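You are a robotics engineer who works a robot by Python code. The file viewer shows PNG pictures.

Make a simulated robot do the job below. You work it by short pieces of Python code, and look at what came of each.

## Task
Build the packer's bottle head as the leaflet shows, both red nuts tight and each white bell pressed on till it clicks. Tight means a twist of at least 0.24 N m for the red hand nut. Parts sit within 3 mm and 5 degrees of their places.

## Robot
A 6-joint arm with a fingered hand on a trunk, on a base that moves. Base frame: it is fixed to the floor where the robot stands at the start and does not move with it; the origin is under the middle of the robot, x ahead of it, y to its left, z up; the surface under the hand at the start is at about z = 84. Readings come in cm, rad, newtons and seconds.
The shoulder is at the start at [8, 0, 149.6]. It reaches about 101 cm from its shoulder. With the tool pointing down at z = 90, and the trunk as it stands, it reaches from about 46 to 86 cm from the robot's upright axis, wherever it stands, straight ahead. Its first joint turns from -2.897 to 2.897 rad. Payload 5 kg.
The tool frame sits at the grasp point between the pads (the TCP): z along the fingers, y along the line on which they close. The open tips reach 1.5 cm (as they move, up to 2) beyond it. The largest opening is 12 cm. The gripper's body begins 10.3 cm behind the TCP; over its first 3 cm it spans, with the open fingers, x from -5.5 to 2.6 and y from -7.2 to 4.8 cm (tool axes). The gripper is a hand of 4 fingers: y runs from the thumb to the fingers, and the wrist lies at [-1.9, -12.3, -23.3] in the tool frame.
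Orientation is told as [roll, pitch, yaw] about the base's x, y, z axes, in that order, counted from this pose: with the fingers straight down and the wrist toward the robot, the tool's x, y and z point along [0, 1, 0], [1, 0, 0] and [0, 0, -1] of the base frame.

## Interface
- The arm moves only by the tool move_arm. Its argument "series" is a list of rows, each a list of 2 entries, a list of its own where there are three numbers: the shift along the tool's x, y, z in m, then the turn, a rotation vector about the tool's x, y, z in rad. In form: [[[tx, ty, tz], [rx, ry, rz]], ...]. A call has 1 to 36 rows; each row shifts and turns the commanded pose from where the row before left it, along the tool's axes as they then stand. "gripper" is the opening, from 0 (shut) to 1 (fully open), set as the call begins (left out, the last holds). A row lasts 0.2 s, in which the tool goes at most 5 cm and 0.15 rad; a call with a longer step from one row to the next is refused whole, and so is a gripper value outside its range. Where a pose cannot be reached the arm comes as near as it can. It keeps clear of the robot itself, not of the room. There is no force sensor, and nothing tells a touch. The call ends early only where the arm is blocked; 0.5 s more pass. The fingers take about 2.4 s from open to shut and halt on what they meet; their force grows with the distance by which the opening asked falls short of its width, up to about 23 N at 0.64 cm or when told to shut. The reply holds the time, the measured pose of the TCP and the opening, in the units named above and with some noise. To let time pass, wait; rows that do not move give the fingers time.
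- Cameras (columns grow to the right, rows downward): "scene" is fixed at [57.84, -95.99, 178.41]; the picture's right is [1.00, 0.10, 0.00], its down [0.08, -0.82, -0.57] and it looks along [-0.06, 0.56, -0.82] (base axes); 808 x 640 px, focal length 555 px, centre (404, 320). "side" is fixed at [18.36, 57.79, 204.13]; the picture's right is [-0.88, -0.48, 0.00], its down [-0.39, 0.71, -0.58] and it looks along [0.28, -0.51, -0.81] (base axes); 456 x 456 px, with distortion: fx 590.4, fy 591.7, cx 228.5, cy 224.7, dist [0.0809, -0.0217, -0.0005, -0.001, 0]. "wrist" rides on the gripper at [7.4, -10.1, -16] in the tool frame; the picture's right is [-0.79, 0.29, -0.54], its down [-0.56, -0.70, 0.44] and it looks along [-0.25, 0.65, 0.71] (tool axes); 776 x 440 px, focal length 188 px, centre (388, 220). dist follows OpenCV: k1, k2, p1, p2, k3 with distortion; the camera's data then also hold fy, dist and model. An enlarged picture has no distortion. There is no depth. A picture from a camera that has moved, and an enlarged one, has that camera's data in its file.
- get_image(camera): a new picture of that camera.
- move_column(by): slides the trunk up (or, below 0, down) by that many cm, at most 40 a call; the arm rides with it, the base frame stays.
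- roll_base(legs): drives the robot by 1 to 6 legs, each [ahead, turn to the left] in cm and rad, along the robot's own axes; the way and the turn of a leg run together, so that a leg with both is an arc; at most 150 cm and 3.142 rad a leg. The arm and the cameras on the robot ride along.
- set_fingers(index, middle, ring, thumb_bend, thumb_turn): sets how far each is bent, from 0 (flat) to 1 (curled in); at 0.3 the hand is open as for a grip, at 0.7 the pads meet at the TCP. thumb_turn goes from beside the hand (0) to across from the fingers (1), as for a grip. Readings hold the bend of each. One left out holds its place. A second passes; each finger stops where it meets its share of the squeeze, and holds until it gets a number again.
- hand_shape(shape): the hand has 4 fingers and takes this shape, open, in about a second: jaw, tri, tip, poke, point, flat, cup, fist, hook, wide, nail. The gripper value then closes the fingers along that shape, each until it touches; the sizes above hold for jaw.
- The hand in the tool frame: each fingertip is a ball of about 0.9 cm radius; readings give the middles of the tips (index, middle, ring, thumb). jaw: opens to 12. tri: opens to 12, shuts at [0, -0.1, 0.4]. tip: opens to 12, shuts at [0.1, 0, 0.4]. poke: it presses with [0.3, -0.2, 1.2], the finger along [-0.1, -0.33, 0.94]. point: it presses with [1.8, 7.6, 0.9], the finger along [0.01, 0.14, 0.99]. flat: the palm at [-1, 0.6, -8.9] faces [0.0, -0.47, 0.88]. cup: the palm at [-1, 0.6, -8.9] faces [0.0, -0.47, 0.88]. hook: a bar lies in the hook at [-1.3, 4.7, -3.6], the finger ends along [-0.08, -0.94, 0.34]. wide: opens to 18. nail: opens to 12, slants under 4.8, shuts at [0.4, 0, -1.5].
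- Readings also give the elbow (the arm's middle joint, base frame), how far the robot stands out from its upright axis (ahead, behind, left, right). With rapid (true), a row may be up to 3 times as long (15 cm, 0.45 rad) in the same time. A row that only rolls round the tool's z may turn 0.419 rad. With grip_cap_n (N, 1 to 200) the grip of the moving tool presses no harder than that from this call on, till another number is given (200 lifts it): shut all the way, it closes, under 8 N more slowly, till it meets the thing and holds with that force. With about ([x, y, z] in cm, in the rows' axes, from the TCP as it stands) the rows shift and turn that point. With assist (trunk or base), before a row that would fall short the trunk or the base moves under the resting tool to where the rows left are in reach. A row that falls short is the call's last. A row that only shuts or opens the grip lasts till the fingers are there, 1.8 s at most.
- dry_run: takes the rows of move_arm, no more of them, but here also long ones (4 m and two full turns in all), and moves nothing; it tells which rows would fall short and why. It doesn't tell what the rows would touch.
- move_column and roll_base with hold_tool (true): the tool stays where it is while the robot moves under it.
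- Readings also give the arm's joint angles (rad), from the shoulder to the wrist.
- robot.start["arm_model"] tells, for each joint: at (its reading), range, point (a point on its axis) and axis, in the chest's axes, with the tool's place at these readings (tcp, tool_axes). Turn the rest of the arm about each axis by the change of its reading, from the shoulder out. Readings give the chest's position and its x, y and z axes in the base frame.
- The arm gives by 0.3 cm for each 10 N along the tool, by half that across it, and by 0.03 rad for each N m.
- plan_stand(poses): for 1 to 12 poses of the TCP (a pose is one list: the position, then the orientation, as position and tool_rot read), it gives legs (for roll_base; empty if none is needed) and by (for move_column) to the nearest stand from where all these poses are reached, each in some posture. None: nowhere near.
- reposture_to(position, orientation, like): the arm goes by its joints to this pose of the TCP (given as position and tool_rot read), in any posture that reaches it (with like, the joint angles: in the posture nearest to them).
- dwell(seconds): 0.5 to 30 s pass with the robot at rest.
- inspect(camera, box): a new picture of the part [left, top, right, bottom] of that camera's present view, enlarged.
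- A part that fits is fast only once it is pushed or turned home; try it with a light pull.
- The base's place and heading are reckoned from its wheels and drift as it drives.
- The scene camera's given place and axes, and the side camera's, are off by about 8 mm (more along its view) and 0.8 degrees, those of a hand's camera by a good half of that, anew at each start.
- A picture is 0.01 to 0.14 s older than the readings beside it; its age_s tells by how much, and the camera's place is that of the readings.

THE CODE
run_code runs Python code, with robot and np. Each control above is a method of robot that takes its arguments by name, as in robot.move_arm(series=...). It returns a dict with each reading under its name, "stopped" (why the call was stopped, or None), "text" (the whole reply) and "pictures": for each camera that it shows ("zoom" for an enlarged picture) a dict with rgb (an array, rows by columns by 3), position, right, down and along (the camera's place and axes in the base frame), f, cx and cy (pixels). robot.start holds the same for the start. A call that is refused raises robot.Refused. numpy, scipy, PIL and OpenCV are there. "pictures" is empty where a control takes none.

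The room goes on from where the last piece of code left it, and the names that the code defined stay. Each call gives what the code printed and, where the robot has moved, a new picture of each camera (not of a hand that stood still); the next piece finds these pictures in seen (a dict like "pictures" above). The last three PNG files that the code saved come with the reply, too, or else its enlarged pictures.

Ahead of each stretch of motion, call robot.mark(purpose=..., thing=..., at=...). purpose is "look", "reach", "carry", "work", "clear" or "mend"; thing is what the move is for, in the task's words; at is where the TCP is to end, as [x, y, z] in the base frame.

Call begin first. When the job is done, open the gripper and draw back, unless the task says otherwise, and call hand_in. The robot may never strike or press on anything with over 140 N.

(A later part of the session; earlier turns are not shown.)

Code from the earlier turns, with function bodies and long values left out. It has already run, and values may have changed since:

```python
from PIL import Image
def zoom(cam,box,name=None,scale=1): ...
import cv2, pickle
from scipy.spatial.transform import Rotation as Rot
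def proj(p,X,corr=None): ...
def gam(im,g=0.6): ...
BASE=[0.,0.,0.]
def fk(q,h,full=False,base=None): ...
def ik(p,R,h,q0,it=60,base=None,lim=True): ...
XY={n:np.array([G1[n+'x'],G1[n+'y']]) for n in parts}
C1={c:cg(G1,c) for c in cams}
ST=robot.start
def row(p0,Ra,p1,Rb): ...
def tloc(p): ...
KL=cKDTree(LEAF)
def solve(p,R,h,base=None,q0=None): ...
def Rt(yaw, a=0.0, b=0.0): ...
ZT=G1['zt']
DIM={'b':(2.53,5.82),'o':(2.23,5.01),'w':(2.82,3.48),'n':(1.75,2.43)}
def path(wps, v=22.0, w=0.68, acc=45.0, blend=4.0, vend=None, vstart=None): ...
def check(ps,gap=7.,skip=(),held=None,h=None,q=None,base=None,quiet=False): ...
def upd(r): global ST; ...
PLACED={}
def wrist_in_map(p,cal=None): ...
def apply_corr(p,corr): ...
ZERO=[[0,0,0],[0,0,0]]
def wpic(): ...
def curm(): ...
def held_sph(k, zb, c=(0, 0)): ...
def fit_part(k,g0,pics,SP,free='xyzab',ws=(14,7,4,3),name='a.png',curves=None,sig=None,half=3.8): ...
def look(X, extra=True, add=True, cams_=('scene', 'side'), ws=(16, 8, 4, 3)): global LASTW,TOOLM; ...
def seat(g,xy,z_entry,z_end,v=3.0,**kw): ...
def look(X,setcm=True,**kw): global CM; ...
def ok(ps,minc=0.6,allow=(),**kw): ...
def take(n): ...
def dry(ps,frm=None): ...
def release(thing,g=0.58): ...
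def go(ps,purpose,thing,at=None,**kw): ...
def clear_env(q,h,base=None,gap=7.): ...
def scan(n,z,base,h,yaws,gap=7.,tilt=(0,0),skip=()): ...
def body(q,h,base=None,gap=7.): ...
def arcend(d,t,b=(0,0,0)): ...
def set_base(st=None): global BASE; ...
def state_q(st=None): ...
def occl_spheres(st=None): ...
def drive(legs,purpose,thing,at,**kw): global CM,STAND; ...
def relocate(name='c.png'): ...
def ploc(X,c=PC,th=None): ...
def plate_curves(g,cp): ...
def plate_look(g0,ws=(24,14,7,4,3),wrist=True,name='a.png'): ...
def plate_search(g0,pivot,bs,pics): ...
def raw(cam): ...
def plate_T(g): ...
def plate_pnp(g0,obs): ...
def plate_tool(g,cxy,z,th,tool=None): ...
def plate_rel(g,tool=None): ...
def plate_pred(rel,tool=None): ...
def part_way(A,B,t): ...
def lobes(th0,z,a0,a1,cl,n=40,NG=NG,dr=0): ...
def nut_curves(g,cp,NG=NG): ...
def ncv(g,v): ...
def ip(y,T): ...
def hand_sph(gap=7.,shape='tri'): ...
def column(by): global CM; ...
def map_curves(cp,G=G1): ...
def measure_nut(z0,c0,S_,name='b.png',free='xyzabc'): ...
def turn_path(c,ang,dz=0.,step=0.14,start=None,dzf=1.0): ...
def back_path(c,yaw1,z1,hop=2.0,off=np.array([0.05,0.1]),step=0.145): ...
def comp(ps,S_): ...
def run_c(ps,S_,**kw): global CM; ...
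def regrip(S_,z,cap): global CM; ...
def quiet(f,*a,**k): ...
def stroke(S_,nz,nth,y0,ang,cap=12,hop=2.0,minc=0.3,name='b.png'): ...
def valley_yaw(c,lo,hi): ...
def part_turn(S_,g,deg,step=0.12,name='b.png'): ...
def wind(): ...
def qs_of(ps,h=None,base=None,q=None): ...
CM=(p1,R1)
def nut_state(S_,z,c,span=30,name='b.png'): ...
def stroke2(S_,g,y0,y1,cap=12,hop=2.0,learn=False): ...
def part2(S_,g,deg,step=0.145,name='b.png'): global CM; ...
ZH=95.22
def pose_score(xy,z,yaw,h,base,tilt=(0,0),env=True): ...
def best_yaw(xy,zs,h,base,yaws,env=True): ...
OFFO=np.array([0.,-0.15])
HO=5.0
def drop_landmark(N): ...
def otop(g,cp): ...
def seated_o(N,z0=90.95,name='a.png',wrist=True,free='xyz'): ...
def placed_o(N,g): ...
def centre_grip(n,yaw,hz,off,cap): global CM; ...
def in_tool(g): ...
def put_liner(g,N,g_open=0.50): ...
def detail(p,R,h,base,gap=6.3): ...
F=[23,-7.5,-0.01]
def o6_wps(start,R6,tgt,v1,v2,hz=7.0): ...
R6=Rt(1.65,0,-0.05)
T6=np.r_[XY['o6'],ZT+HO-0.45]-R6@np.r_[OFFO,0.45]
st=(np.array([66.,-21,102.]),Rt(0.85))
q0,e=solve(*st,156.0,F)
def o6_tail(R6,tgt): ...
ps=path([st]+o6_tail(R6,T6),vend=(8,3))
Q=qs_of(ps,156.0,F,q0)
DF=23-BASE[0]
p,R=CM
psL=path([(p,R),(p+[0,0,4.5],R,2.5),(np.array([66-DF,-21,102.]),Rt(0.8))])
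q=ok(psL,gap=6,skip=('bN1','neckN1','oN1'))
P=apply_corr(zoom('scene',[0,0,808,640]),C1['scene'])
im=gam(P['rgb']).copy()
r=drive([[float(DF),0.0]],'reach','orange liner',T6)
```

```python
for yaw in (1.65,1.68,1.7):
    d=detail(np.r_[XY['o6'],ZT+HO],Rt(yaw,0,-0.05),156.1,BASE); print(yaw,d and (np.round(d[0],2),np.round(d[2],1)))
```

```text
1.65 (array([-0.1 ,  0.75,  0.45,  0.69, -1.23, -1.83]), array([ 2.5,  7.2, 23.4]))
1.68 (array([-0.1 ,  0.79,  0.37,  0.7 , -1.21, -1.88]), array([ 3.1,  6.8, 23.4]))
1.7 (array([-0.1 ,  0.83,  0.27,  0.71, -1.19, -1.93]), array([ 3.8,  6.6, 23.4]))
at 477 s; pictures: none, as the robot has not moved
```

```python
R6=Rt(1.67,0,-0.05); T6=np.r_[XY['o6'],ZT+HO-0.45]-R6@np.r_[OFFO,0.45]
tail=o6_tail(R6,T6); ps=path([CM]+tail[:3]+[(T6+[0.7,0,4.0],Rt(1.76,0,-0.05))],vend=(12,4))
ok(ps,gap=6.3,minc=2.0); assert dry(ps)
r=go(ps,'reach','orange liner',at=T6)
def rel_look(k,X0,z0,name='a.png',free='xyz',cams_=(),setcm=True):
    # part measured by the wrist camera alone; the tool is then placed in the map by the part's known place
    global CM,TOOLM
    X=np.r_[X0,z0+DIM[k][1]/2]; p,R=curm(); m=wrist_in_map(wpic()); m0=dict(m); m0.update(f=188.1,cx=388,cy=220); uv=proj(m0,X)[0]
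    l=int(np.clip(uv[0]-88,0,600)); t=int(np.clip(uv[1]-50,0,340)); z=wrist_in_map(zoom('wrist',[l,t,l+176,t+100]))
    g=fit_part(k,dict(x=X0[0],y=X0[1],z=z0,a=0,b=0),[z],occl_spheres(),name=name,free=free,ws=(20,12,7,4,3))
    d=np.array([g['x']-X0[0],g['y']-X0[1],g['z']-z0]); print('tool by readings',p,'part off',d,'cmd-tool',CM[0]-(p-d))
    if setcm: CM=TOOLM=(p-d,R)
    return g
g=rel_look('o',XY['o6'],ZT)
z1=robot.inspect(camera='scene',box=[470,60,690,235]); z2=robot.inspect(camera='side',box=[40,100,240,300])
```

```text
rows 15 ik err 0.00 margin 0.16 dq 0.14 q [-0.1   0.77  0.52  0.66 -1.36 -1.85] [('o6', (3.0, 15)), ('leaf', (3.8, 15)), ('wall', (4.4, 11)), ('table', (7.5, 15)), ('tab1', (8.4, 0))]
dry: every row is in reach
t 480.3 stopped None pos [90.7, 9.75, 93.13] rot [-0.051, 0.002, 1.76] gap 6.28 h 156.09 tips [[1.08, 3.94, 0.45], [-1.27, 4.09, 0.49], [-3.32, -0.93, -6.67], [0.07, -4.22, 0.36]]
fit {'x': 90.097, 'y': 9.704, 'z': 84.364, 'a': 0, 'b': 0} n [96] inl 94 med 0.17 sd [0.007 0.012 0.022]
tool by readings [90.327  9.875 93.659] part off [ 0.074 -0.115 -0.063] cmd-tool [ 0.432 -0.024 -0.295]
at 480 s; pictures: scene, wrist, side, a.png
```

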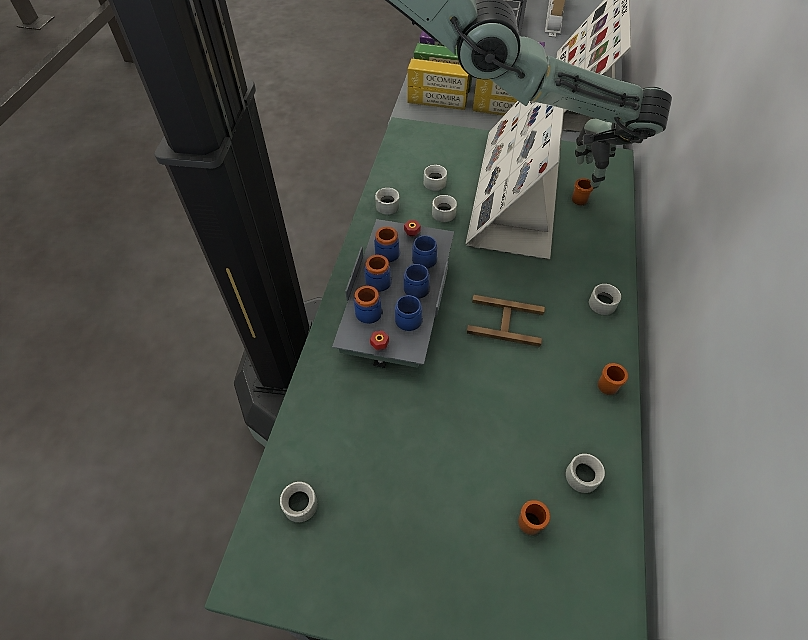

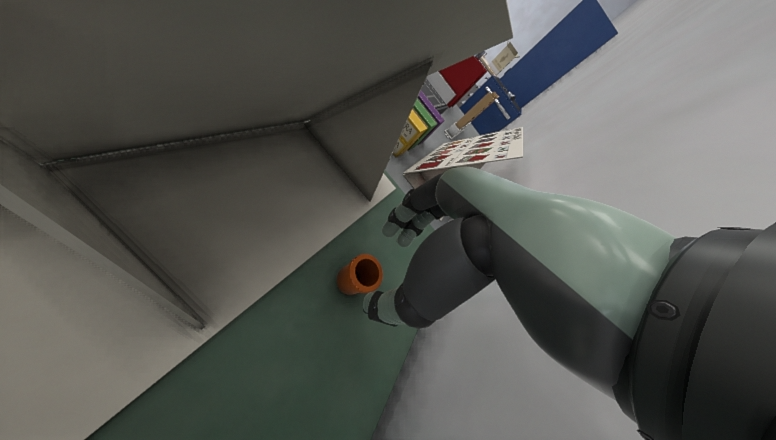

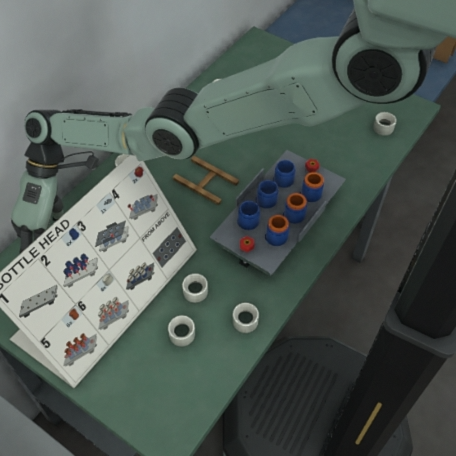

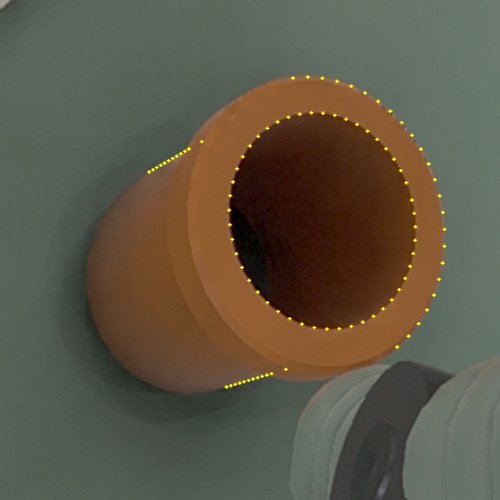

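```python
q,h=state_q(); print(np.round(q,3),h); pf,Rf=fk(q,h)[:2]; print('fk',pf,'CM',CM[0],'clear',clear_env(q,h,None,6.3))
dfk=pf-CM[0]
for yaw in (1.63,1.65,1.67):
    R6=Rt(yaw,0,-0.05); T6=np.r_[XY['o6'],ZT+HO-0.45]-R6@np.r_[OFFO,0.45]
    ps=path([CM,(T6,R6)],v=7,acc=20)
    check([(p_+dfk,R_) for p_,R_ in ps],gap=6.3,skip=('o6',)); dry(ps)
```

```text
[-0.105  0.785  0.496  0.663 -1.36  -1.859] 156.4512859719316
fk [90.611 10.07  93.591] CM [90.254  9.99  93.722] clear (np.float64(3.7324724454705738), np.float64(5.326288942993109), np.float64(27.57322622298723))
rows 5 ik err 0.10 margin 0.19 dq 0.10 q [-0.1   0.84  0.23  0.73 -1.12 -1.9 ] [('leaf', (3.2, 3)), ('table', (3.4, 5)), ('wall', (5.4, 0)), ('w3', (23.0, 5)), ('table_arm', (23.3, 5))]
dry: would fall short: row 5 (row 5: the arm is stretched; short by 0.5 cm and 0.017 rad; the last pose is in reach with the trunk moved by -15.0 cm; with assist the robot looks for a place from which the rows are in reach)
rows 5 ik err 0.93 margin 0.17 dq 0.13 q [-0.1   0.82  0.29  0.71 -1.16 -1.89] [('leaf', (3.2, 5)), ('table', (3.6, 5)), ('wall', (5.4, 0)), ('w3', (22.9, 5)), ('table_arm', (23.4, 5))]
dry: would fall short: row 4 (row 4: the arm is stretched; short by 0.6 cm and 0.017 rad; the last pose is in reach with the trunk moved by -15.0 cm; with assist the robot looks for a place from which the rows are in reach)
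rows 5 ik err 0.56 margin 0.00 dq 0.44 q [-0.1   0.99  0.03  0.77 -1.02 -2.05] [('leaf', (2.7, 4)), ('table', (4.3, 4)), ('wall', (5.1, 5)), ('w3', (23.0, 4)), ('table_arm', (24.3, 4))]
dry: would fall short: row 4 (row 4: the arm is stretched; short by 1.1 cm and 0.017 rad; the last pose is in reach with the trunk moved by -15.0 cm; with assist the robot looks for a place from which the rows are in reach)
at 480 s; pictures: scene, wrist, side
```

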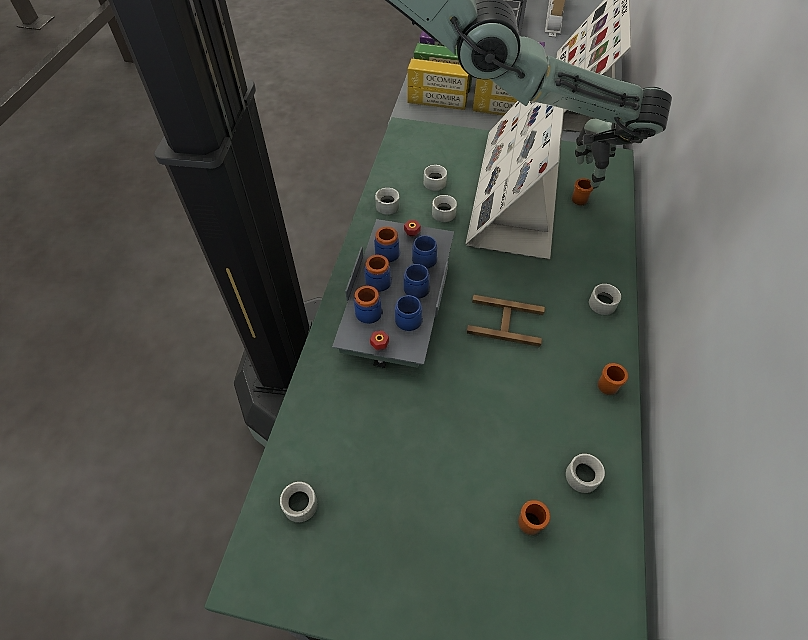

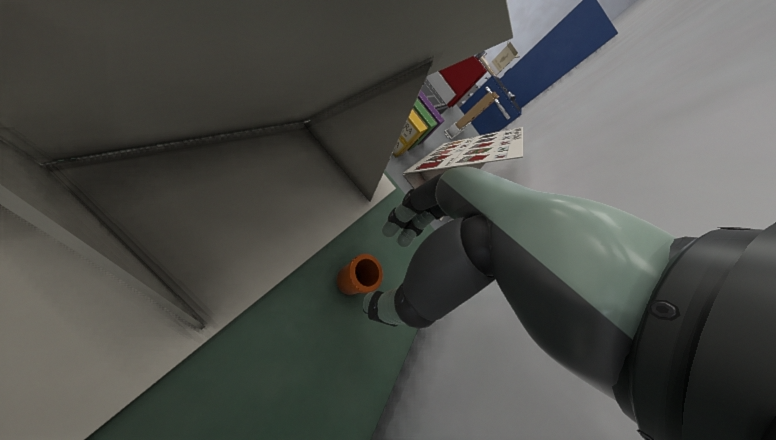

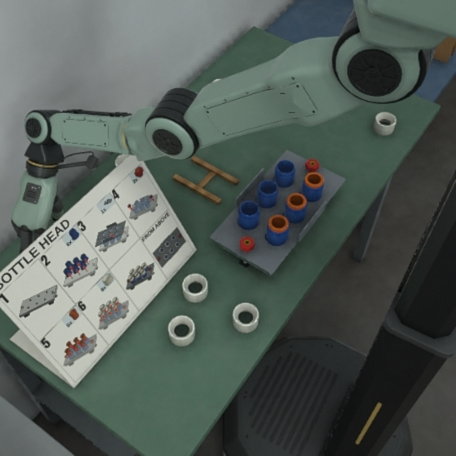

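```python
out=[]
for a in (0,0.03,0.06):
  for b in (-0.1,-0.05):
    for yaw in np.arange(1.55,1.85,0.02):
        R_=Rt(yaw,a,b); T_=np.r_[XY['o6'],ZT+HO-0.45]-R_@np.r_[OFFO,0.45]
        qq,e=ik(T_+dfk,R_,h,q)
        if e>0.01 or qq[2]<0.36: continue
        arm,hand=body(qq,h,None,6.3); cl=[(KL.query(A_[:,:3]-dfk)[0]-A_[:,3]).min() for A_ in (arm,hand)]
        out.append((round(min(cl),2),round(cl[0],2),round(cl[1],2),round(qq[2],2),round(yaw,2),a,b))
out.sort(reverse=True)
for a in (0,0.03,0.06):
    for o_ in [o_ for o_ in out if o_[5]==a][:3]:
        R_=Rt(*o_[4:]); T_=np.r_[XY['o6'],ZT+HO-0.45]-R_@np.r_[OFFO,0.45]
        print(tuple(map(float,o_)),end=' '); dry(path([CM,(T_,R_)],v=7,acc=20))
```

```text
(2.67, 2.67, 3.13, 0.39, 1.69, 0.0, -0.1) dry: every row is in reach
(2.55, 2.63, 2.55, 0.39, 1.59, 0.0, -0.05) dry: every row is in reach
(2.3, 2.3, 2.91, 0.44, 1.67, 0.0, -0.1) dry: every row is in reach
(2.88, 2.88, 3.09, 0.4, 1.71, 0.03, -0.1) dry: every row is in reach
(2.54, 2.54, 2.85, 0.45, 1.69, 0.03, -0.1) dry: every row is in reach
(2.52, 2.97, 2.52, 0.39, 1.61, 0.03, -0.05) dry: every row is in reach
(3.21, 3.42, 3.21, 0.36, 1.75, 0.06, -0.1) dry: every row is in reach
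(2.99, 3.06, 2.99, 0.42, 1.73, 0.06, -0.1) dry: every row is in reach
(2.76, 2.76, 2.79, 0.46, 1.71, 0.06, -0.1) dry: every row is in reach
at 480 s; pictures: scene, wrist, side
```

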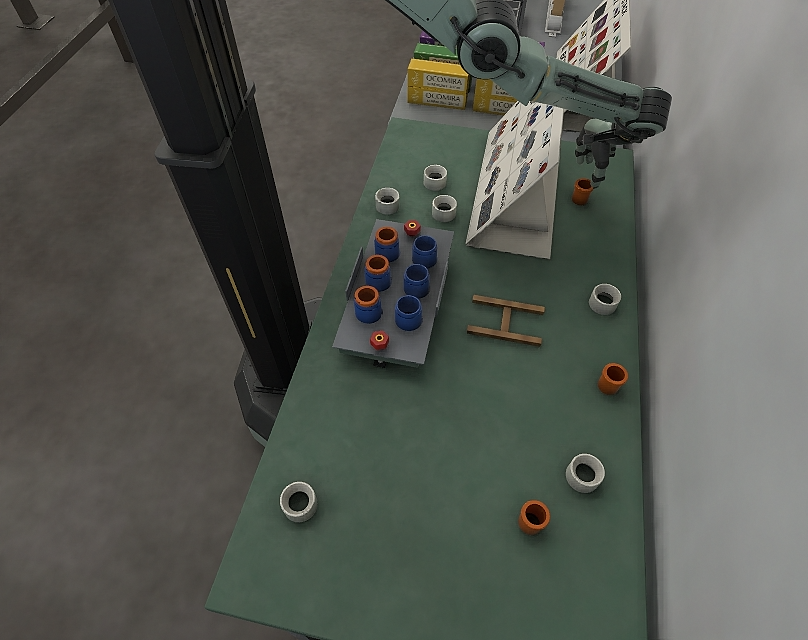

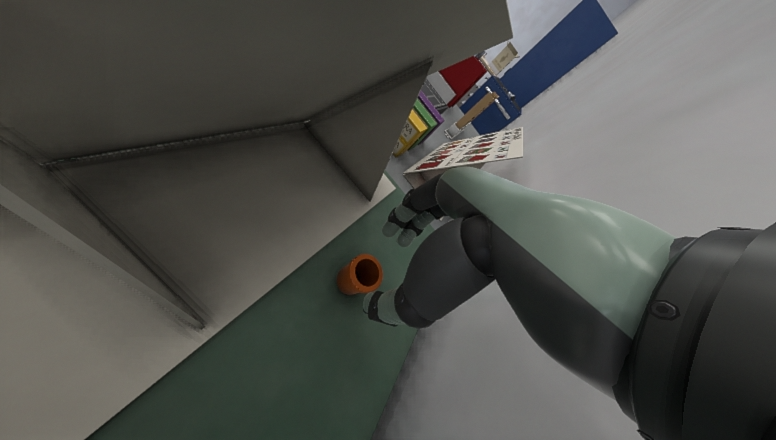

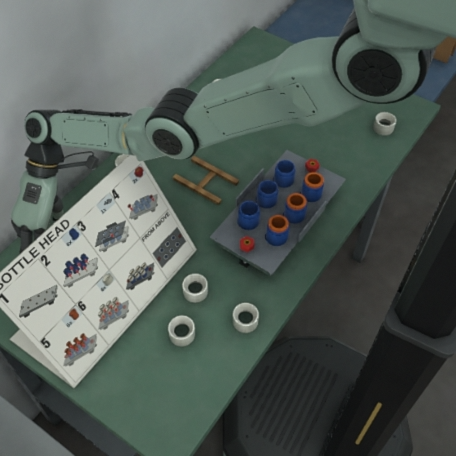

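```python
R6=Rt(1.66,0.01,-0.085); T6=np.r_[XY['o6'],ZT+HO-0.45]-R6@np.r_[OFFO,0.45]
ps=path([CM,(T6,R6)],v=6,acc=20)
check([(p_+dfk,R_) for p_,R_ in ps],gap=6.3,skip=('o6',)); assert dry(ps)
r=go(ps,'reach','orange liner')
g=rel_look('o',XY['o6'],ZT); print('miss',T6-CM[0],Rot.from_matrix(R6@CM[1].T).as_rotvec())
q,h=state_q(); print(q,clear_env(q,h,None,6.3))
```

```text
rows 5 ik err 0.00 margin 0.38 dq 0.05 q [-0.11  0.76  0.41  0.7  -1.18 -1.87] [('leaf', (2.7, 5)), ('table', (3.3, 5)), ('wall', (5.4, 0)), ('w3', (23.0, 5)), ('table_arm', (23.4, 5))]
dry: every row is in reach
t 481.7 stopped None pos [90.55, 9.77, 89.0] rot [-0.08, 0.008, 1.652] gap 6.28 h 156.09 tips [[1.08, 3.94, 0.45], [-1.27, 4.09, 0.49], [-3.32, -0.93, -6.67], [0.07, -4.22, 0.36]]
fit {'x': 90.234, 'y': 9.871, 'z': 84.436, 'a': 0, 'b': 0} n [100] inl 93 med 0.19 sd [0.008 0.009 0.016]
tool by readings [90.29  10.006 89.472] part off [0.211 0.052 0.009] cmd-tool [-0.107  0.015 -0.039]
miss [-0.107  0.015 -0.039] [-0.002 -0.002  0.007]
[-0.106  0.782  0.365  0.702 -1.168 -1.881] (np.float64(2.983145487767586), np.float64(7.452760890600658), np.float64(23.39563469371174))
at 482 s; pictures: scene, wrist, side, a.png
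```

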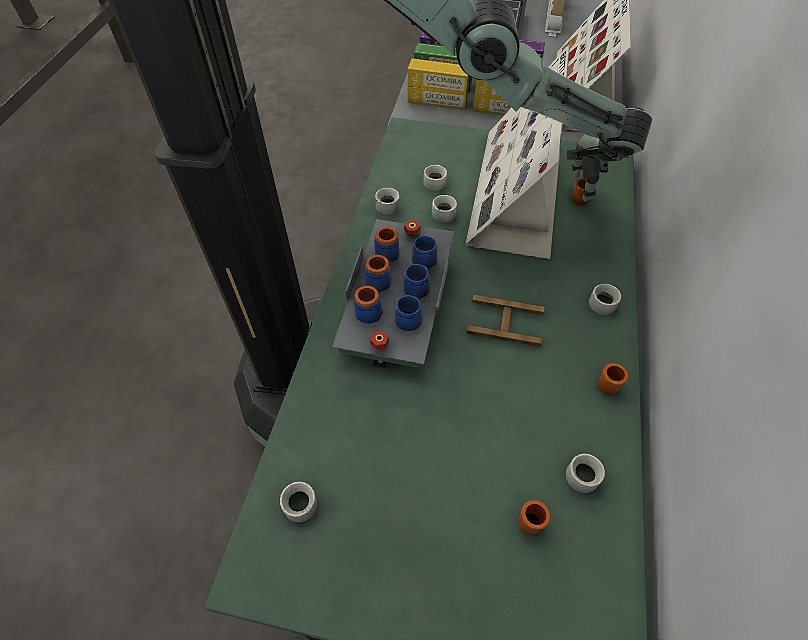

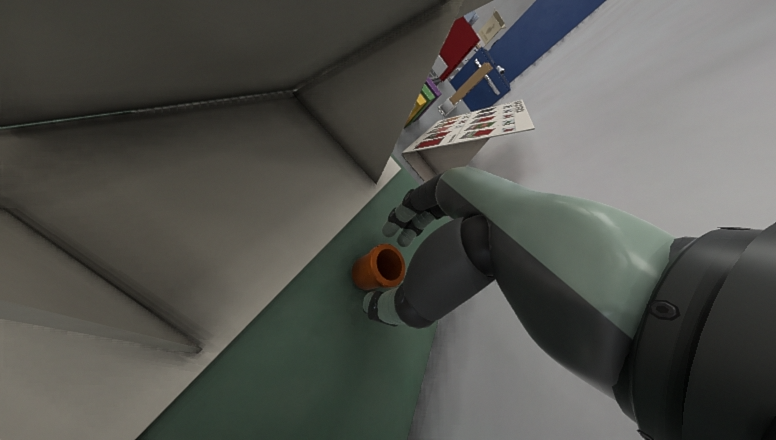

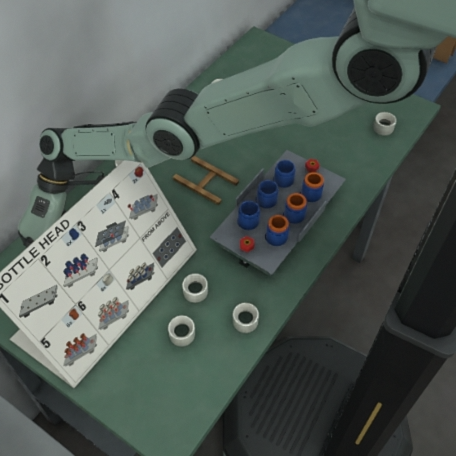

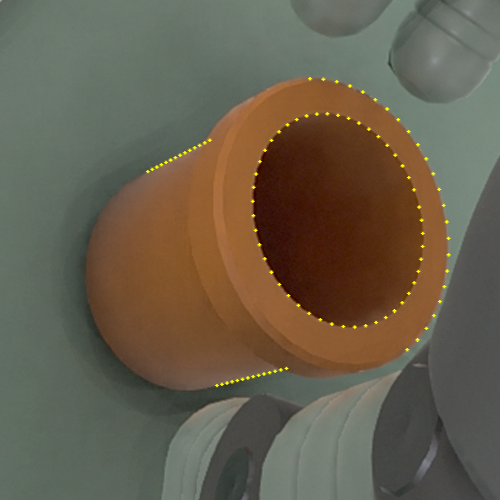

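```python
p,R=CM; p1=T6+[0,0,0.0]
r=upd(robot.move_arm(series=[row(p,R,p1,R),ZERO,ZERO,ZERO],gripper=0.0,grip_cap_n=9)); CM=(p1,R); take('o6')
g=rel_look('o',XY['o6'],ZT,free='xyzab',setcm=False)
pr,Rr=curm(); o6t=Rr.T@(np.array([g['x'],g['y'],g['z']])-pr); print('in tool',o6t)
for bx in (13,15,17):
    Mb=np.array([bx,-7.6,-0.012]); print('base',bx)
    for z in (96,101):
        scan('N2',z,Mb,156.1,[0.4,0.55,0.67,0.8,-1.4],gap=5.8,skip=('bN2','neckN2'))
        scan('N4',z,Mb,156.1,[0.4,0.55,0.67,-0.9,-1.1,-1.3],gap=5.8,skip=('bN4','neckN4'))
        scan('N6',z,Mb,156.1,[-0.9,-1.1],gap=5.8,skip=('bN6','neckN6'))
    for n,hz in (('o3',5),('o4',5),('w2',2.3),('w3',2.3)):
        for D in range(0,24):
            qq,e=solve(np.r_[XY[n],ZT+hz],Rt(-0.8),156.1-D,Mb)
            if e<0.02 and qq[2]>0.55: print(n,'D',D,end='; '); break
    print()
```

```text
t 482.9 stopped None pos [90.42, 9.91, 88.94] rot [-0.08, 0.008, 1.654] gap 3.49 h 156.09 tips [[1.22, 2.54, 0.52], [-1.11, 2.7, 0.55], [-3.32, -0.93, -6.67], [-0.04, -3.23, 0.45]]
fit {'x': 90.101, 'y': 9.769, 'z': 84.46, 'a': -0.022, 'b': -0.005} n [76] inl 75 med 0.14 sd [0.022 0.041 0.032 0.004 0.002]
tool by readings [90.06  10.023 89.336] part off [ 0.078 -0.05   0.033] cmd-tool [-0.011 -0.104  0.121]
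in tool [ 0.39  -0.221  4.862]
base 13
N2 h 156.1 0.4:m0.55 q2=-0.23 L9.0 W9.0 O1.5 | 0.6:m0.46 q2=-0.18 L9.0 W9.0 O2.0 | 0.7:m0.38 q2=-0.15 L9.0 W9.0 O2.5 | 0.8:m0.31 q2=-0.11 L9.0 W9.0 O2.0 | -1.4:m0.34 q2=-0.21 L9.0 W9.0 O0.5
N4 h 156.1 0.4:m0.43 q2=-0.11 L9.0 W9.0 O1.3 | 0.6:m0.34 q2=-0.07 L9.0 W9.0 O1.7 | 0.7:m0.28 q2=-0.03 L9.0 W9.0 O1.6 | -0.9:m0.48 q2=-0.31 L9.0 W9.0 O1.5 | -1.1:m0.50 q2=-0.28 L9.0 W9.0 O0.9 | -1.3:m0.53 q2=-0.24 L9.0 W9.0 O0.5
N6 h 156.1 -0.9:m0.55 q2=-0.22 L9.0 W9.0 O2.5 | -1.1:m0.56 q2=-0.21 L9.0 W9.0 O1.8
N2 h 156.1 0.4:m0.42 q2=-0.20 L9.0 W9.0 O4.3 | 0.6:m0.33 q2=-0.16 L9.0 W9.0 O4.6 | 0.7:m0.26 q2=-0.12 L9.0 W9.0 O4.8 | 0.8:m0.19 q2=-0.08 L9.0 W9.0 O5.1 | -1.4:m0.22 q2=-0.19 L9.0 W9.0 O4.6
N4 h 156.1 0.4:m0.31 q2=-0.09 L9.0 W9.0 O4.2 | 0.6:m0.22 q2=-0.04 L9.0 W9.0 O4.5 | 0.7:m0.16 q2=-0.01 L9.0 W9.0 O4.7 | -0.9:m0.35 q2=-0.29 L9.0 W9.0 O4.8 | -1.1:m0.37 q2=-0.26 L9.0 W9.0 O4.7 | -1.3:m0.41 q2=-0.22 L9.0 W9.0 O4.6
N6 h 156.1 -0.9:m0.42 q2=-0.20 L9.0 W9.0 O4.8 | -1.1:m0.43 q2=-0.19 L9.0 W9.0 O5.0
o3 D 20; o4 D 10; w3 D 6; 
base 15
N2 h 156.1 0.4:m0.51 q2=-0.27 L9.0 W9.0 O1.5 | 0.6:m0.44 q2=-0.22 L9.0 W9.0 O2.0 | 0.7:m0.36 q2=-0.18 L9.0 W9.0 O2.5 | 0.8:m0.28 q2=-0.14 L9.0 W9.0 O2.0 | -1.4:m0.34 q2=-0.26 L9.0 W9.0 O0.5
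N4 h 156.1 0.4:m0.40 q2=-0.14 L9.0 W9.0 O1.3 | 0.6:m0.32 q2=-0.10 L9.0 W9.0 O1.7 | 0.7:m0.25 q2=-0.06 L9.0 W9.0 O1.6 | -0.9:m0.45 q2=-0.36 L9.0 W9.0 O1.5 | -1.1:m0.46 q2=-0.33 L9.0 W9.0 O0.9 | -1.3:m0.50 q2=-0.29 L9.0 W9.0 O0.5
N6 h 156.1 -0.9:m0.52 q2=-0.26 L9.0 W9.0 O2.5 | -1.1:m0.52 q2=-0.25 L9.0 W9.0 O1.8
N2 h 156.1 0.4:m0.38 q2=-0.24 L9.0 W9.0 O4.3 | 0.6:m0.31 q2=-0.20 L9.0 W9.0 O4.6 | 0.7:m0.24 q2=-0.16 L9.0 W9.0 O4.8 | 0.8:m0.17 q2=-0.12 L9.0 W9.0 O5.1 | -1.4:m0.22 q2=-0.24 L9.0 W9.0 O4.6
N4 h 156.1 0.4:m0.28 q2=-0.12 L9.0 W9.0 O4.2 | 0.6:m0.20 q2=-0.07 L9.0 W9.0 O4.5 | 0.7:m0.13 q2=-0.04 L9.0 W9.0 O4.7 | -0.9:m0.31 q2=-0.34 L9.0 W9.0 O4.8 | -1.1:m0.33 q2=-0.31 L9.0 W9.0 O4.7 | -1.3:m0.36 q2=-0.27 L9.0 W9.0 O4.6
N6 h 156.1 -0.9:m0.39 q2=-0.24 L9.0 W9.0 O4.8 | -1.1:m0.39 q2=-0.23 L9.0 W9.0 O5.0
o3 D 16; o4 D 7; w2 D 19; w3 D 3; 
base 17
N2 h 156.1 0.4:m0.48 q2=-0.30 L9.0 W9.0 O1.5 | 0.6:m0.41 q2=-0.26 L9.0 W9.0 O2.0 | 0.7:m0.34 q2=-0.22 L9.0 W9.0 O2.5 | 0.8:m0.26 q2=-0.18 L9.0 W9.0 O2.0 | -1.4:m0.35 q2=-0.31 L9.0 W9.0 O0.5
N4 h 156.1 0.4:m0.38 q2=-0.17 L9.0 W9.0 O1.3 | 0.6:m0.29 q2=-0.13 L9.0 W9.0 O1.7 | 0.7:m0.22 q2=-0.09 L9.0 W9.0 O1.6 | -0.9:m0.41 q2=-0.40 L9.0 W9.0 O1.5 | -1.1:m0.43 q2=-0.38 L9.0 W9.0 O0.9 | -1.3:m0.46 q2=-0.34 L9.0 W9.0 O0.5
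N6 h 156.1 -0.9:m0.49 q2=-0.30 L9.0 W9.0 O2.5 | -1.1:m0.49 q2=-0.29 L9.0 W9.0 O1.8
N2 h 156.1 0.4:m0.35 q2=-0.28 L9.0 W9.0 O4.3 | 0.6:m0.29 q2=-0.23 L9.0 W9.0 O4.6 | 0.7:m0.22 q2=-0.20 L9.0 W9.0 O4.8 | 0.8:m0.14 q2=-0.16 L9.0 W9.0 O5.1 | -1.4:m0.23 q2=-0.29 L9.0 W9.0 O4.6
N4 h 156.1 0.4:m0.26 q2=-0.15 L9.0 W9.0 O4.2 | 0.6:m0.17 q2=-0.10 L9.0 W9.0 O4.5 | 0.7:m0.10 q2=-0.07 L9.0 W9.0 O4.7 | -0.9:m0.28 q2=-0.39 L9.0 W9.0 O4.8 | -1.1:m0.30 q2=-0.36 L9.0 W9.0 O4.7 | -1.3:m0.33 q2=-0.32 L9.0 W9.0 O4.6
N6 h 156.1 -0.9:m0.36 q2=-0.28 L9.0 W9.0 O4.8 | -1.1:m0.36 q2=-0.27 L9.0 W9.0 O5.0
o3 D 13; o4 D 4; w2 D 16; w3 D 0;
at 483 s; pictures: scene, wrist, side, a.png
```

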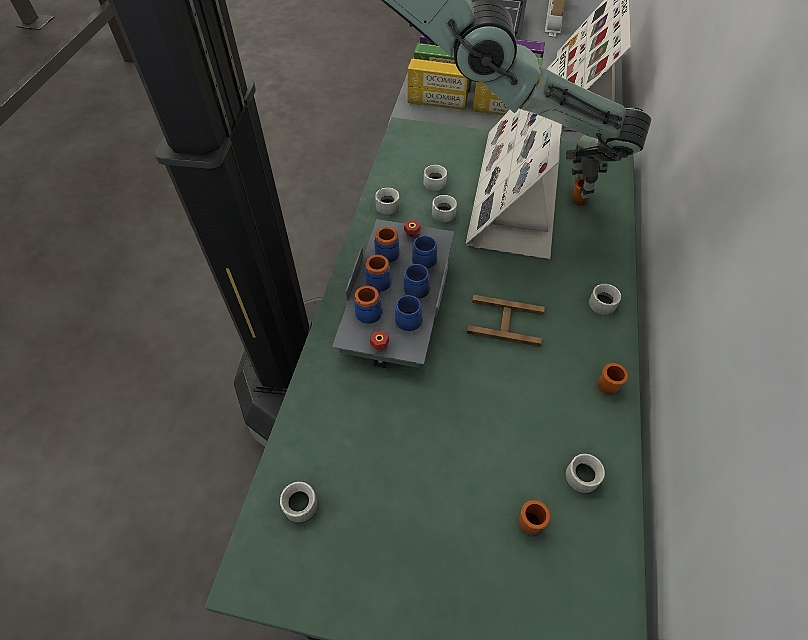

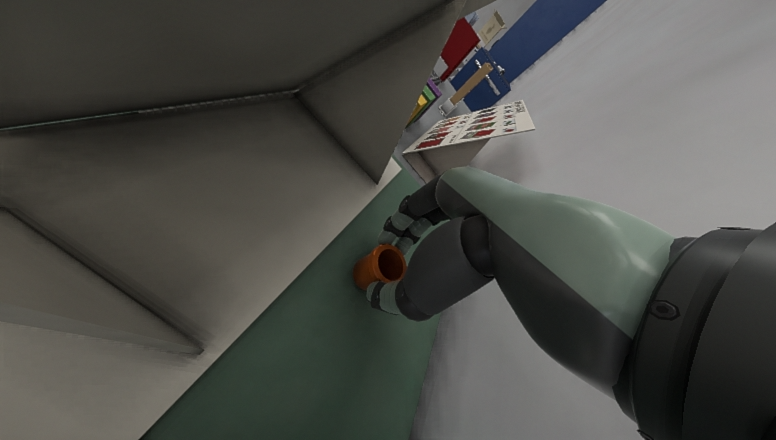

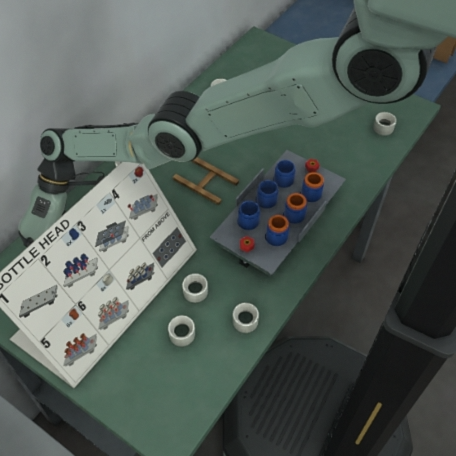

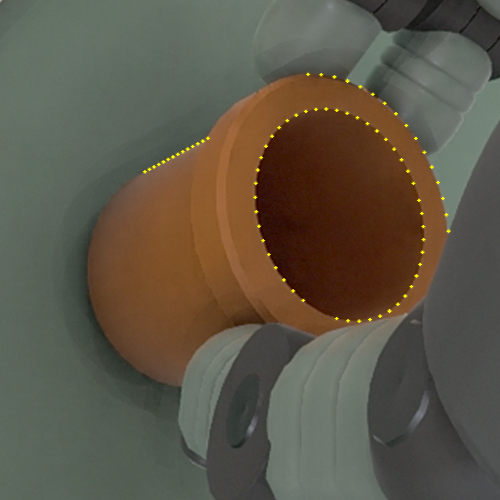

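```python
DB=8.3; tl=(0.01,-0.085)
p,R=CM; Rn=Rt(0.67,*tl); hd=np.array([np.cos(BASE[2]),np.sin(BASE[2]),0])
t=np.r_[XY['N2'],ZH+1.4]-Rn@o6t+DB*hd
ps=path([(p,R),(p+[0.5,0,3.5],Rt(1.74,*tl),1.5),(p+[1.0,0,8.5],Rt(1.8,*tl),2.5),(np.array([91.5,-3,102.5]),Rt(1.65,*tl),6),(np.array([86.,-20,105]),Rt(1.1,*tl),8),(t+[4,-1.5,1.5],Rn,4),(t,Rn)],v=20,vstart=(9,3))
hs=held_sph('o',o6t[2],o6t[:2]*0.6)
check([(p_+dfk,R_) for p_,R_ in ps],gap=4.4,held=hs); assert dry(ps)
Q=qs_of([(p_+dfk,R_) for p_,R_ in ps]); print(np.round(Q[:,2],2),[round(float(clear_env(q_[:6],h,None,4.4)[0]),1) for q_ in Q],[round(float(clear_env(q_[:6],h,None,4.4)[1]),1) for q_ in Q])
```

```text
rows 18 ik err 0.00 margin 0.26 dq 0.15 q [ 0.66 -0.19  2.15  0.6  -1.69 -1.22] [('leaf', (2.6, 0)), ('table', (3.4, 0)), ('held-leaf', (4.0, 0)), ('held-tab1', (4.2, 18)), ('held-neckN2', (4.6, 18))]
dry: every row is in reach
[0.41 0.48 0.55 0.65 0.79 0.89 0.96 1.04 1.14 1.24 1.33 1.45 1.59 1.74 1.87 1.99 2.08 2.13 2.15] [2.6, 3.0, 3.0, 3.7, 5.1, 5.8, 6.6, 7.3, 8.6, 8.7, 8.3, 7.4, 6.1, 4.7, 4.3, 4.9, 6.0, 6.5, 6.7] [7.7, 7.2, 6.5, 5.7, 5.0, 4.9, 4.9, 5.6, 7.1, 8.5, 9.1, 10.7, 13.6, 17.2, 21.1, 25.0, 28.8, 31.6, 32.7]
at 483 s; pictures: scene, wrist, side
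```

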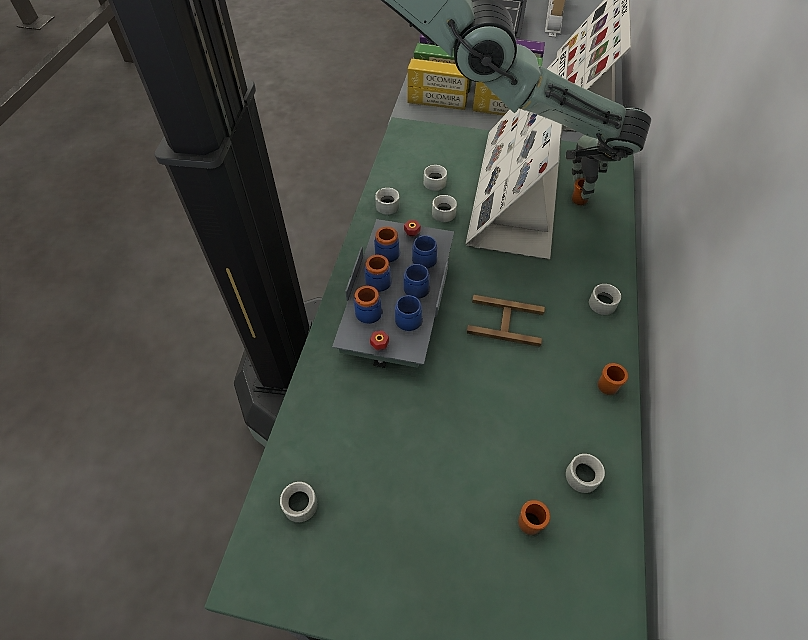

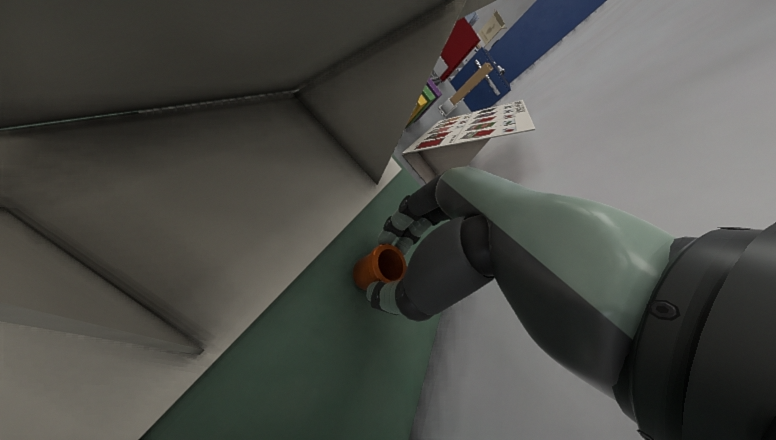

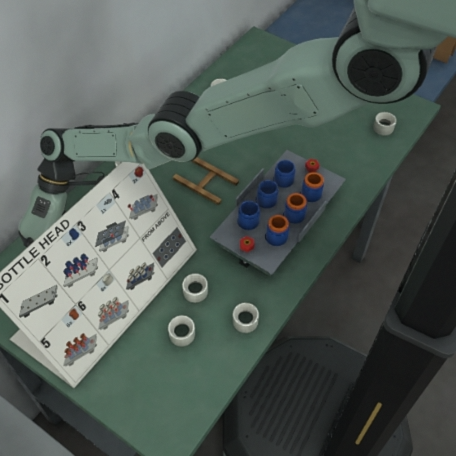

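```python
r=go(ps,'carry','orange liner',at=np.r_[XY['N2'],96.0])
def measure2(k,ot,name='b.png'):
    p,R=CM; x=p+R@ot; pics,SP=look(x+[0,0,DIM[k][1]/2]); p,R=CM; x=p+R@ot
    g=fit_part(k,dict(x=x[0],y=x[1],z=x[2],a=0,b=0),pics,SP,name=name); print('in tool',in_tool(g)); return g
g=measure2('o',o6t); o6t=in_tool(g)
assert g['z']>ZH+0.8
d=float((np.array([g['x'],g['y']])-XY['N2'])@hd[:2]); print('back',d)
r=drive([[-d,0.0]],'carry','orange liner',np.r_[XY['N2'],96.0])
relocate(); g=measure2('o',o6t); print(XY['N2'])
```

```text
t 486.9 stopped None pos [63.32, -18.52, 101.04] rot [-0.082, 0.008, 0.67] gap 3.51 h 156.09 tips [[1.22, 2.54, 0.52], [-1.14, 2.52, 0.51], [-3.28, -0.53, -7.84], [0.09, -2.94, 0.43]]
wrist fit 391 inliers 367 median 0.19 corr [-0.073  0.138 -0.11  -0.002  0.    -0.   ] sd [0.005 0.005 0.003]
cal {'t': [-0.195, 0.1648, 0.3583], 'r': [0.0003, -0.0003, 0.0032], 's': 0.9948, 'he': [0.021, -0.3722, 0.3562, 0.0048, 0.0043, -0.0065]} rms 0.60
tool [ 63.156 -18.521 101.498] [-0.085  0.006  0.671] cmd-tool [-0.411  0.1   -0.003] [-0.002  0.003 -0.001]
fit {'x': 63.006, 'y': -18.723, 'z': 96.688, 'a': -0.035, 'b': 0.004} n [77, 87, 77] inl 224 med 0.24 sd [0.01  0.006 0.003 0.001 0.002]
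in tool [ 0.344 -0.215  4.799]
back 8.75833416410803
t 488.4 stopped None pos [54.57, -18.57, 101.07] rot [-0.08, 0.011, 0.669] gap 3.51 h 156.09 tips [[1.22, 2.54, 0.52], [-1.14, 2.52, 0.51], [-3.28, -0.53, -7.84], [0.09, -2.94, 0.43]]
[14.49, -7.56, -0.012] [14.12, -7.44, 156.09] [0.9998, -0.0175, 0.0022]
wrist fit 464 inliers 425 median 0.17 corr [ 0.024  0.083  0.021 -0.002  0.001 -0.001] sd [0.004 0.006 0.003]
cal {'t': [-0.1781, 0.1011, 0.3494], 'r': [0.0006, -0.0001, 0.004], 's': 0.9948, 'he': [0.0209, -0.3724, 0.3561, 0.0048, 0.0043, -0.0065]} rms 0.60
tool [ 54.546 -18.438 101.534] [-0.085  0.007  0.671] cmd-tool [-0.075  0.04   0.124] [-0.002 -0.001 -0.001]
BASE [14.049 -7.616 -0.013]
wrist fit 463 inliers 426 median 0.18 corr [-0.016  0.013  0.02  -0.001  0.001 -0.001] sd [0.004 0.006 0.003]
cal {'t': [-0.1797, 0.1089, 0.3424], 'r': [0.0009, -0.0, 0.004], 's': 0.9948, 'he': [0.0208, -0.3725, 0.3561, 0.0048, 0.0043, -0.0065]} rms 0.60
tool [ 54.546 -18.438 101.534] [-0.085  0.007  0.671] cmd-tool [-0.  0.  0.] [ 0.  0. -0.]
fit {'x': 54.391, 'y': -18.646, 'z': 96.724, 'a': -0.036, 'b': 0.005} n [81, 84, 79] inl 235 med 0.19 sd [0.006 0.006 0.003 0.001 0.001]
in tool [ 0.341 -0.216  4.8  ]
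[ 54.25  -18.506]
at 488 s; pictures: scene, wrist, side, c.png, b.png
```

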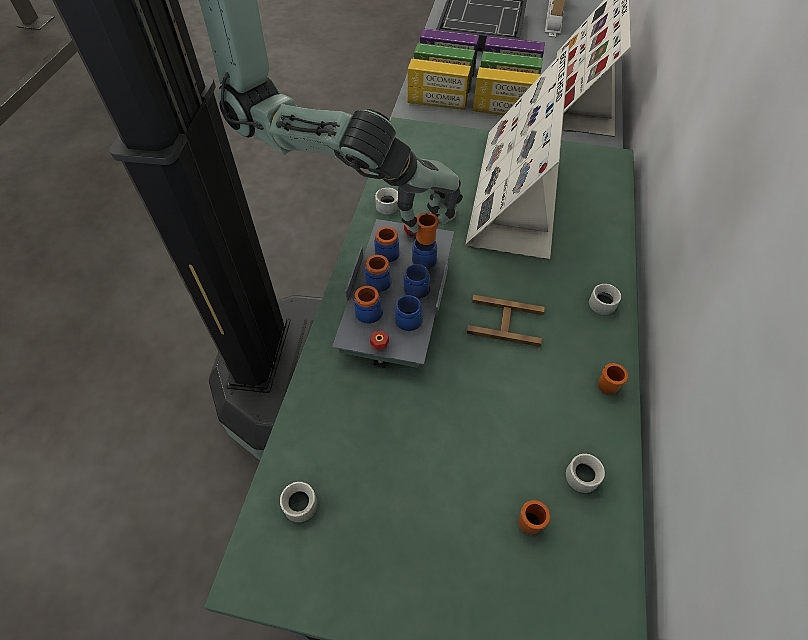

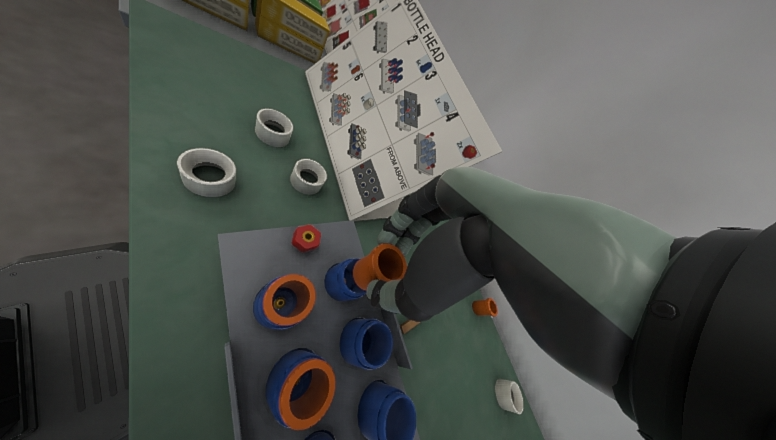

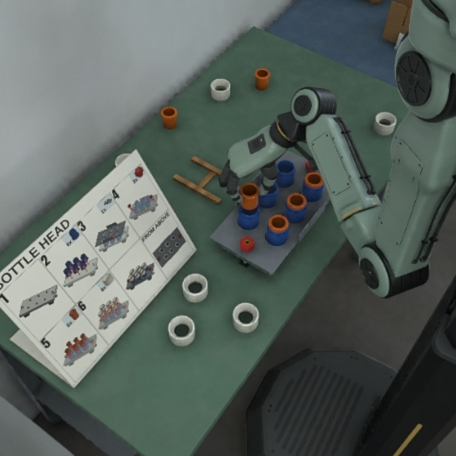

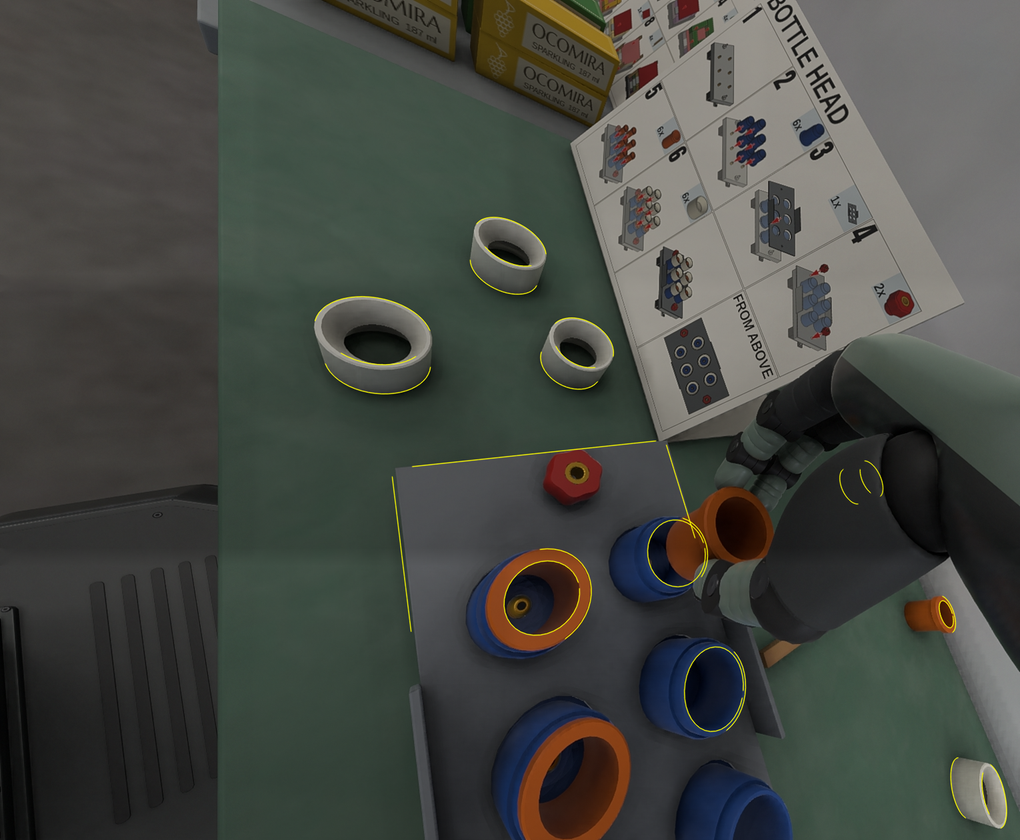

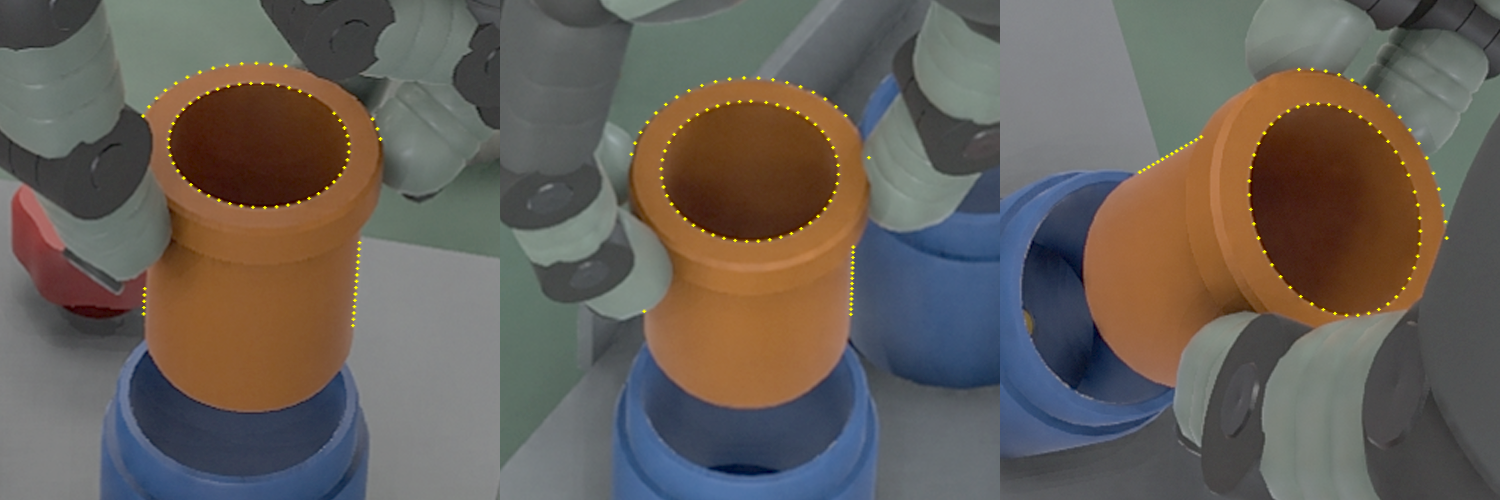

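```python
def put_liner(g,N,g_open=0.50):
    ze=min(g['z'],95.5+0.4*np.hypot(g['x']-XY[N][0],g['y']-XY[N][1])); zend=91.05+max(0,4.92-in_tool(g)[2])
    r=seat(g,XY[N],ze,zend,v=4.5); cm=CM
    PLACED.pop('b'+N,None)
    g1=seated_o(N,zend,name='b.png'); print('cmd-tool',cm[0]-CM[0])
    assert g1['z']<91.4 and np.hypot(g1['x']-XY[N][0],g1['y']-XY[N][1])<0.2
    release('orange liner',g_open)
    g2=seated_o(N); placed_o(N,g2); return g2
g=put_liner(g,'N2')
for D in (9,12): scan('o4',ZT+HO+D,BASE,156.1,[-1.2,-0.9,-0.6,-0.3,0,0.3]); 
scan('o4',ZT+HO,BASE,156.1-11,[-1.2,-0.9,-0.6,-0.3,0,0.3])
scan('N4',101,BASE,156.1,[0,0.3,0.5,0.6],skip=('bN4','neckN4')); scan('N4',96,BASE,156.1,[0,0.3,0.5,0.6],gap=5.8,skip=('bN4','neckN4'))
```

```text
t 490.3 stopped None pos [54.55, -18.5, 95.65] rot [-0.056, -0.01, 0.67] gap 3.59 h 156.05 tips [[1.15, 2.41, 0.36], [-1.14, 2.59, 0.41], [-3.28, -0.53, -7.84], [-0.01, -3.13, 0.39]]
liner N2 off [ 0.096 -0.018] bottom 91.262 top 96.272
cmd-tool [-0.124 -0.056 -0.054]
t 491.8 stopped None pos [54.8, -18.54, 95.59] rot [-0.057, -0.01, 0.67] gap 6.01 h 156.05 tips [[1.1, 3.87, 0.53], [-1.07, 3.93, 0.4], [-3.27, -0.81, -6.51], [0.04, -4.02, 0.35]]
liner N2 off [0.083 0.013] bottom 90.986 top 95.996
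o4 h 156.1 -1.2:m0.22 q2=0.98 L9.0 W3.6 O9.0 | -0.9:m0.60 q2=0.80 L9.0 W2.5 O9.0 | -0.6:m0.66 q2=0.76 L9.0 W1.6 O9.0 | -0.3:m0.58 q2=0.80 L9.0 W0.6 O9.0 | 0.0:X | 0.3:X
o4 h 156.1 -1.2:m0.55 q2=0.86 L9.0 W3.6 O9.0 | -0.9:m0.74 q2=0.77 L9.0 W2.5 O9.0 | -0.6:m0.79 q2=0.74 L9.0 W1.6 O9.0 | -0.3:m0.73 q2=0.77 L9.0 W0.6 O9.0 | 0.0:m0.53 q2=0.88 L9.0 W0.2 O9.0 | 0.3:X
o4 h 145.1 -1.2:m0.49 q2=0.88 L9.0 W3.6 O9.0 | -0.9:m0.70 q2=0.77 L9.0 W2.5 O9.0 | -0.6:m0.75 q2=0.75 L9.0 W1.6 O9.0 | -0.3:m0.69 q2=0.78 L9.0 W0.6 O9.0 | 0.0:m0.45 q2=0.90 L9.0 W0.2 O9.0 | 0.3:X
N4 h 156.1 0.0:m0.40 q2=-0.23 L9.0 W9.0 O3.7 | 0.3:m0.35 q2=-0.14 L9.0 W9.0 O3.9 | 0.5:m0.23 q2=-0.08 L9.0 W9.0 O4.3 | 0.6:m0.18 q2=-0.05 L9.0 W9.0 O4.3
N4 h 156.1 0.0:m0.52 q2=-0.25 L9.0 W9.0 O0.4 | 0.3:m0.47 q2=-0.17 L9.0 W9.0 O1.0 | 0.5:m0.35 q2=-0.11 L9.0 W9.0 O1.6 | 0.6:m0.29 q2=-0.08 L9.0 W9.0 O1.7
at 492 s; pictures: scene, wrist, side, b.png, a.png
```

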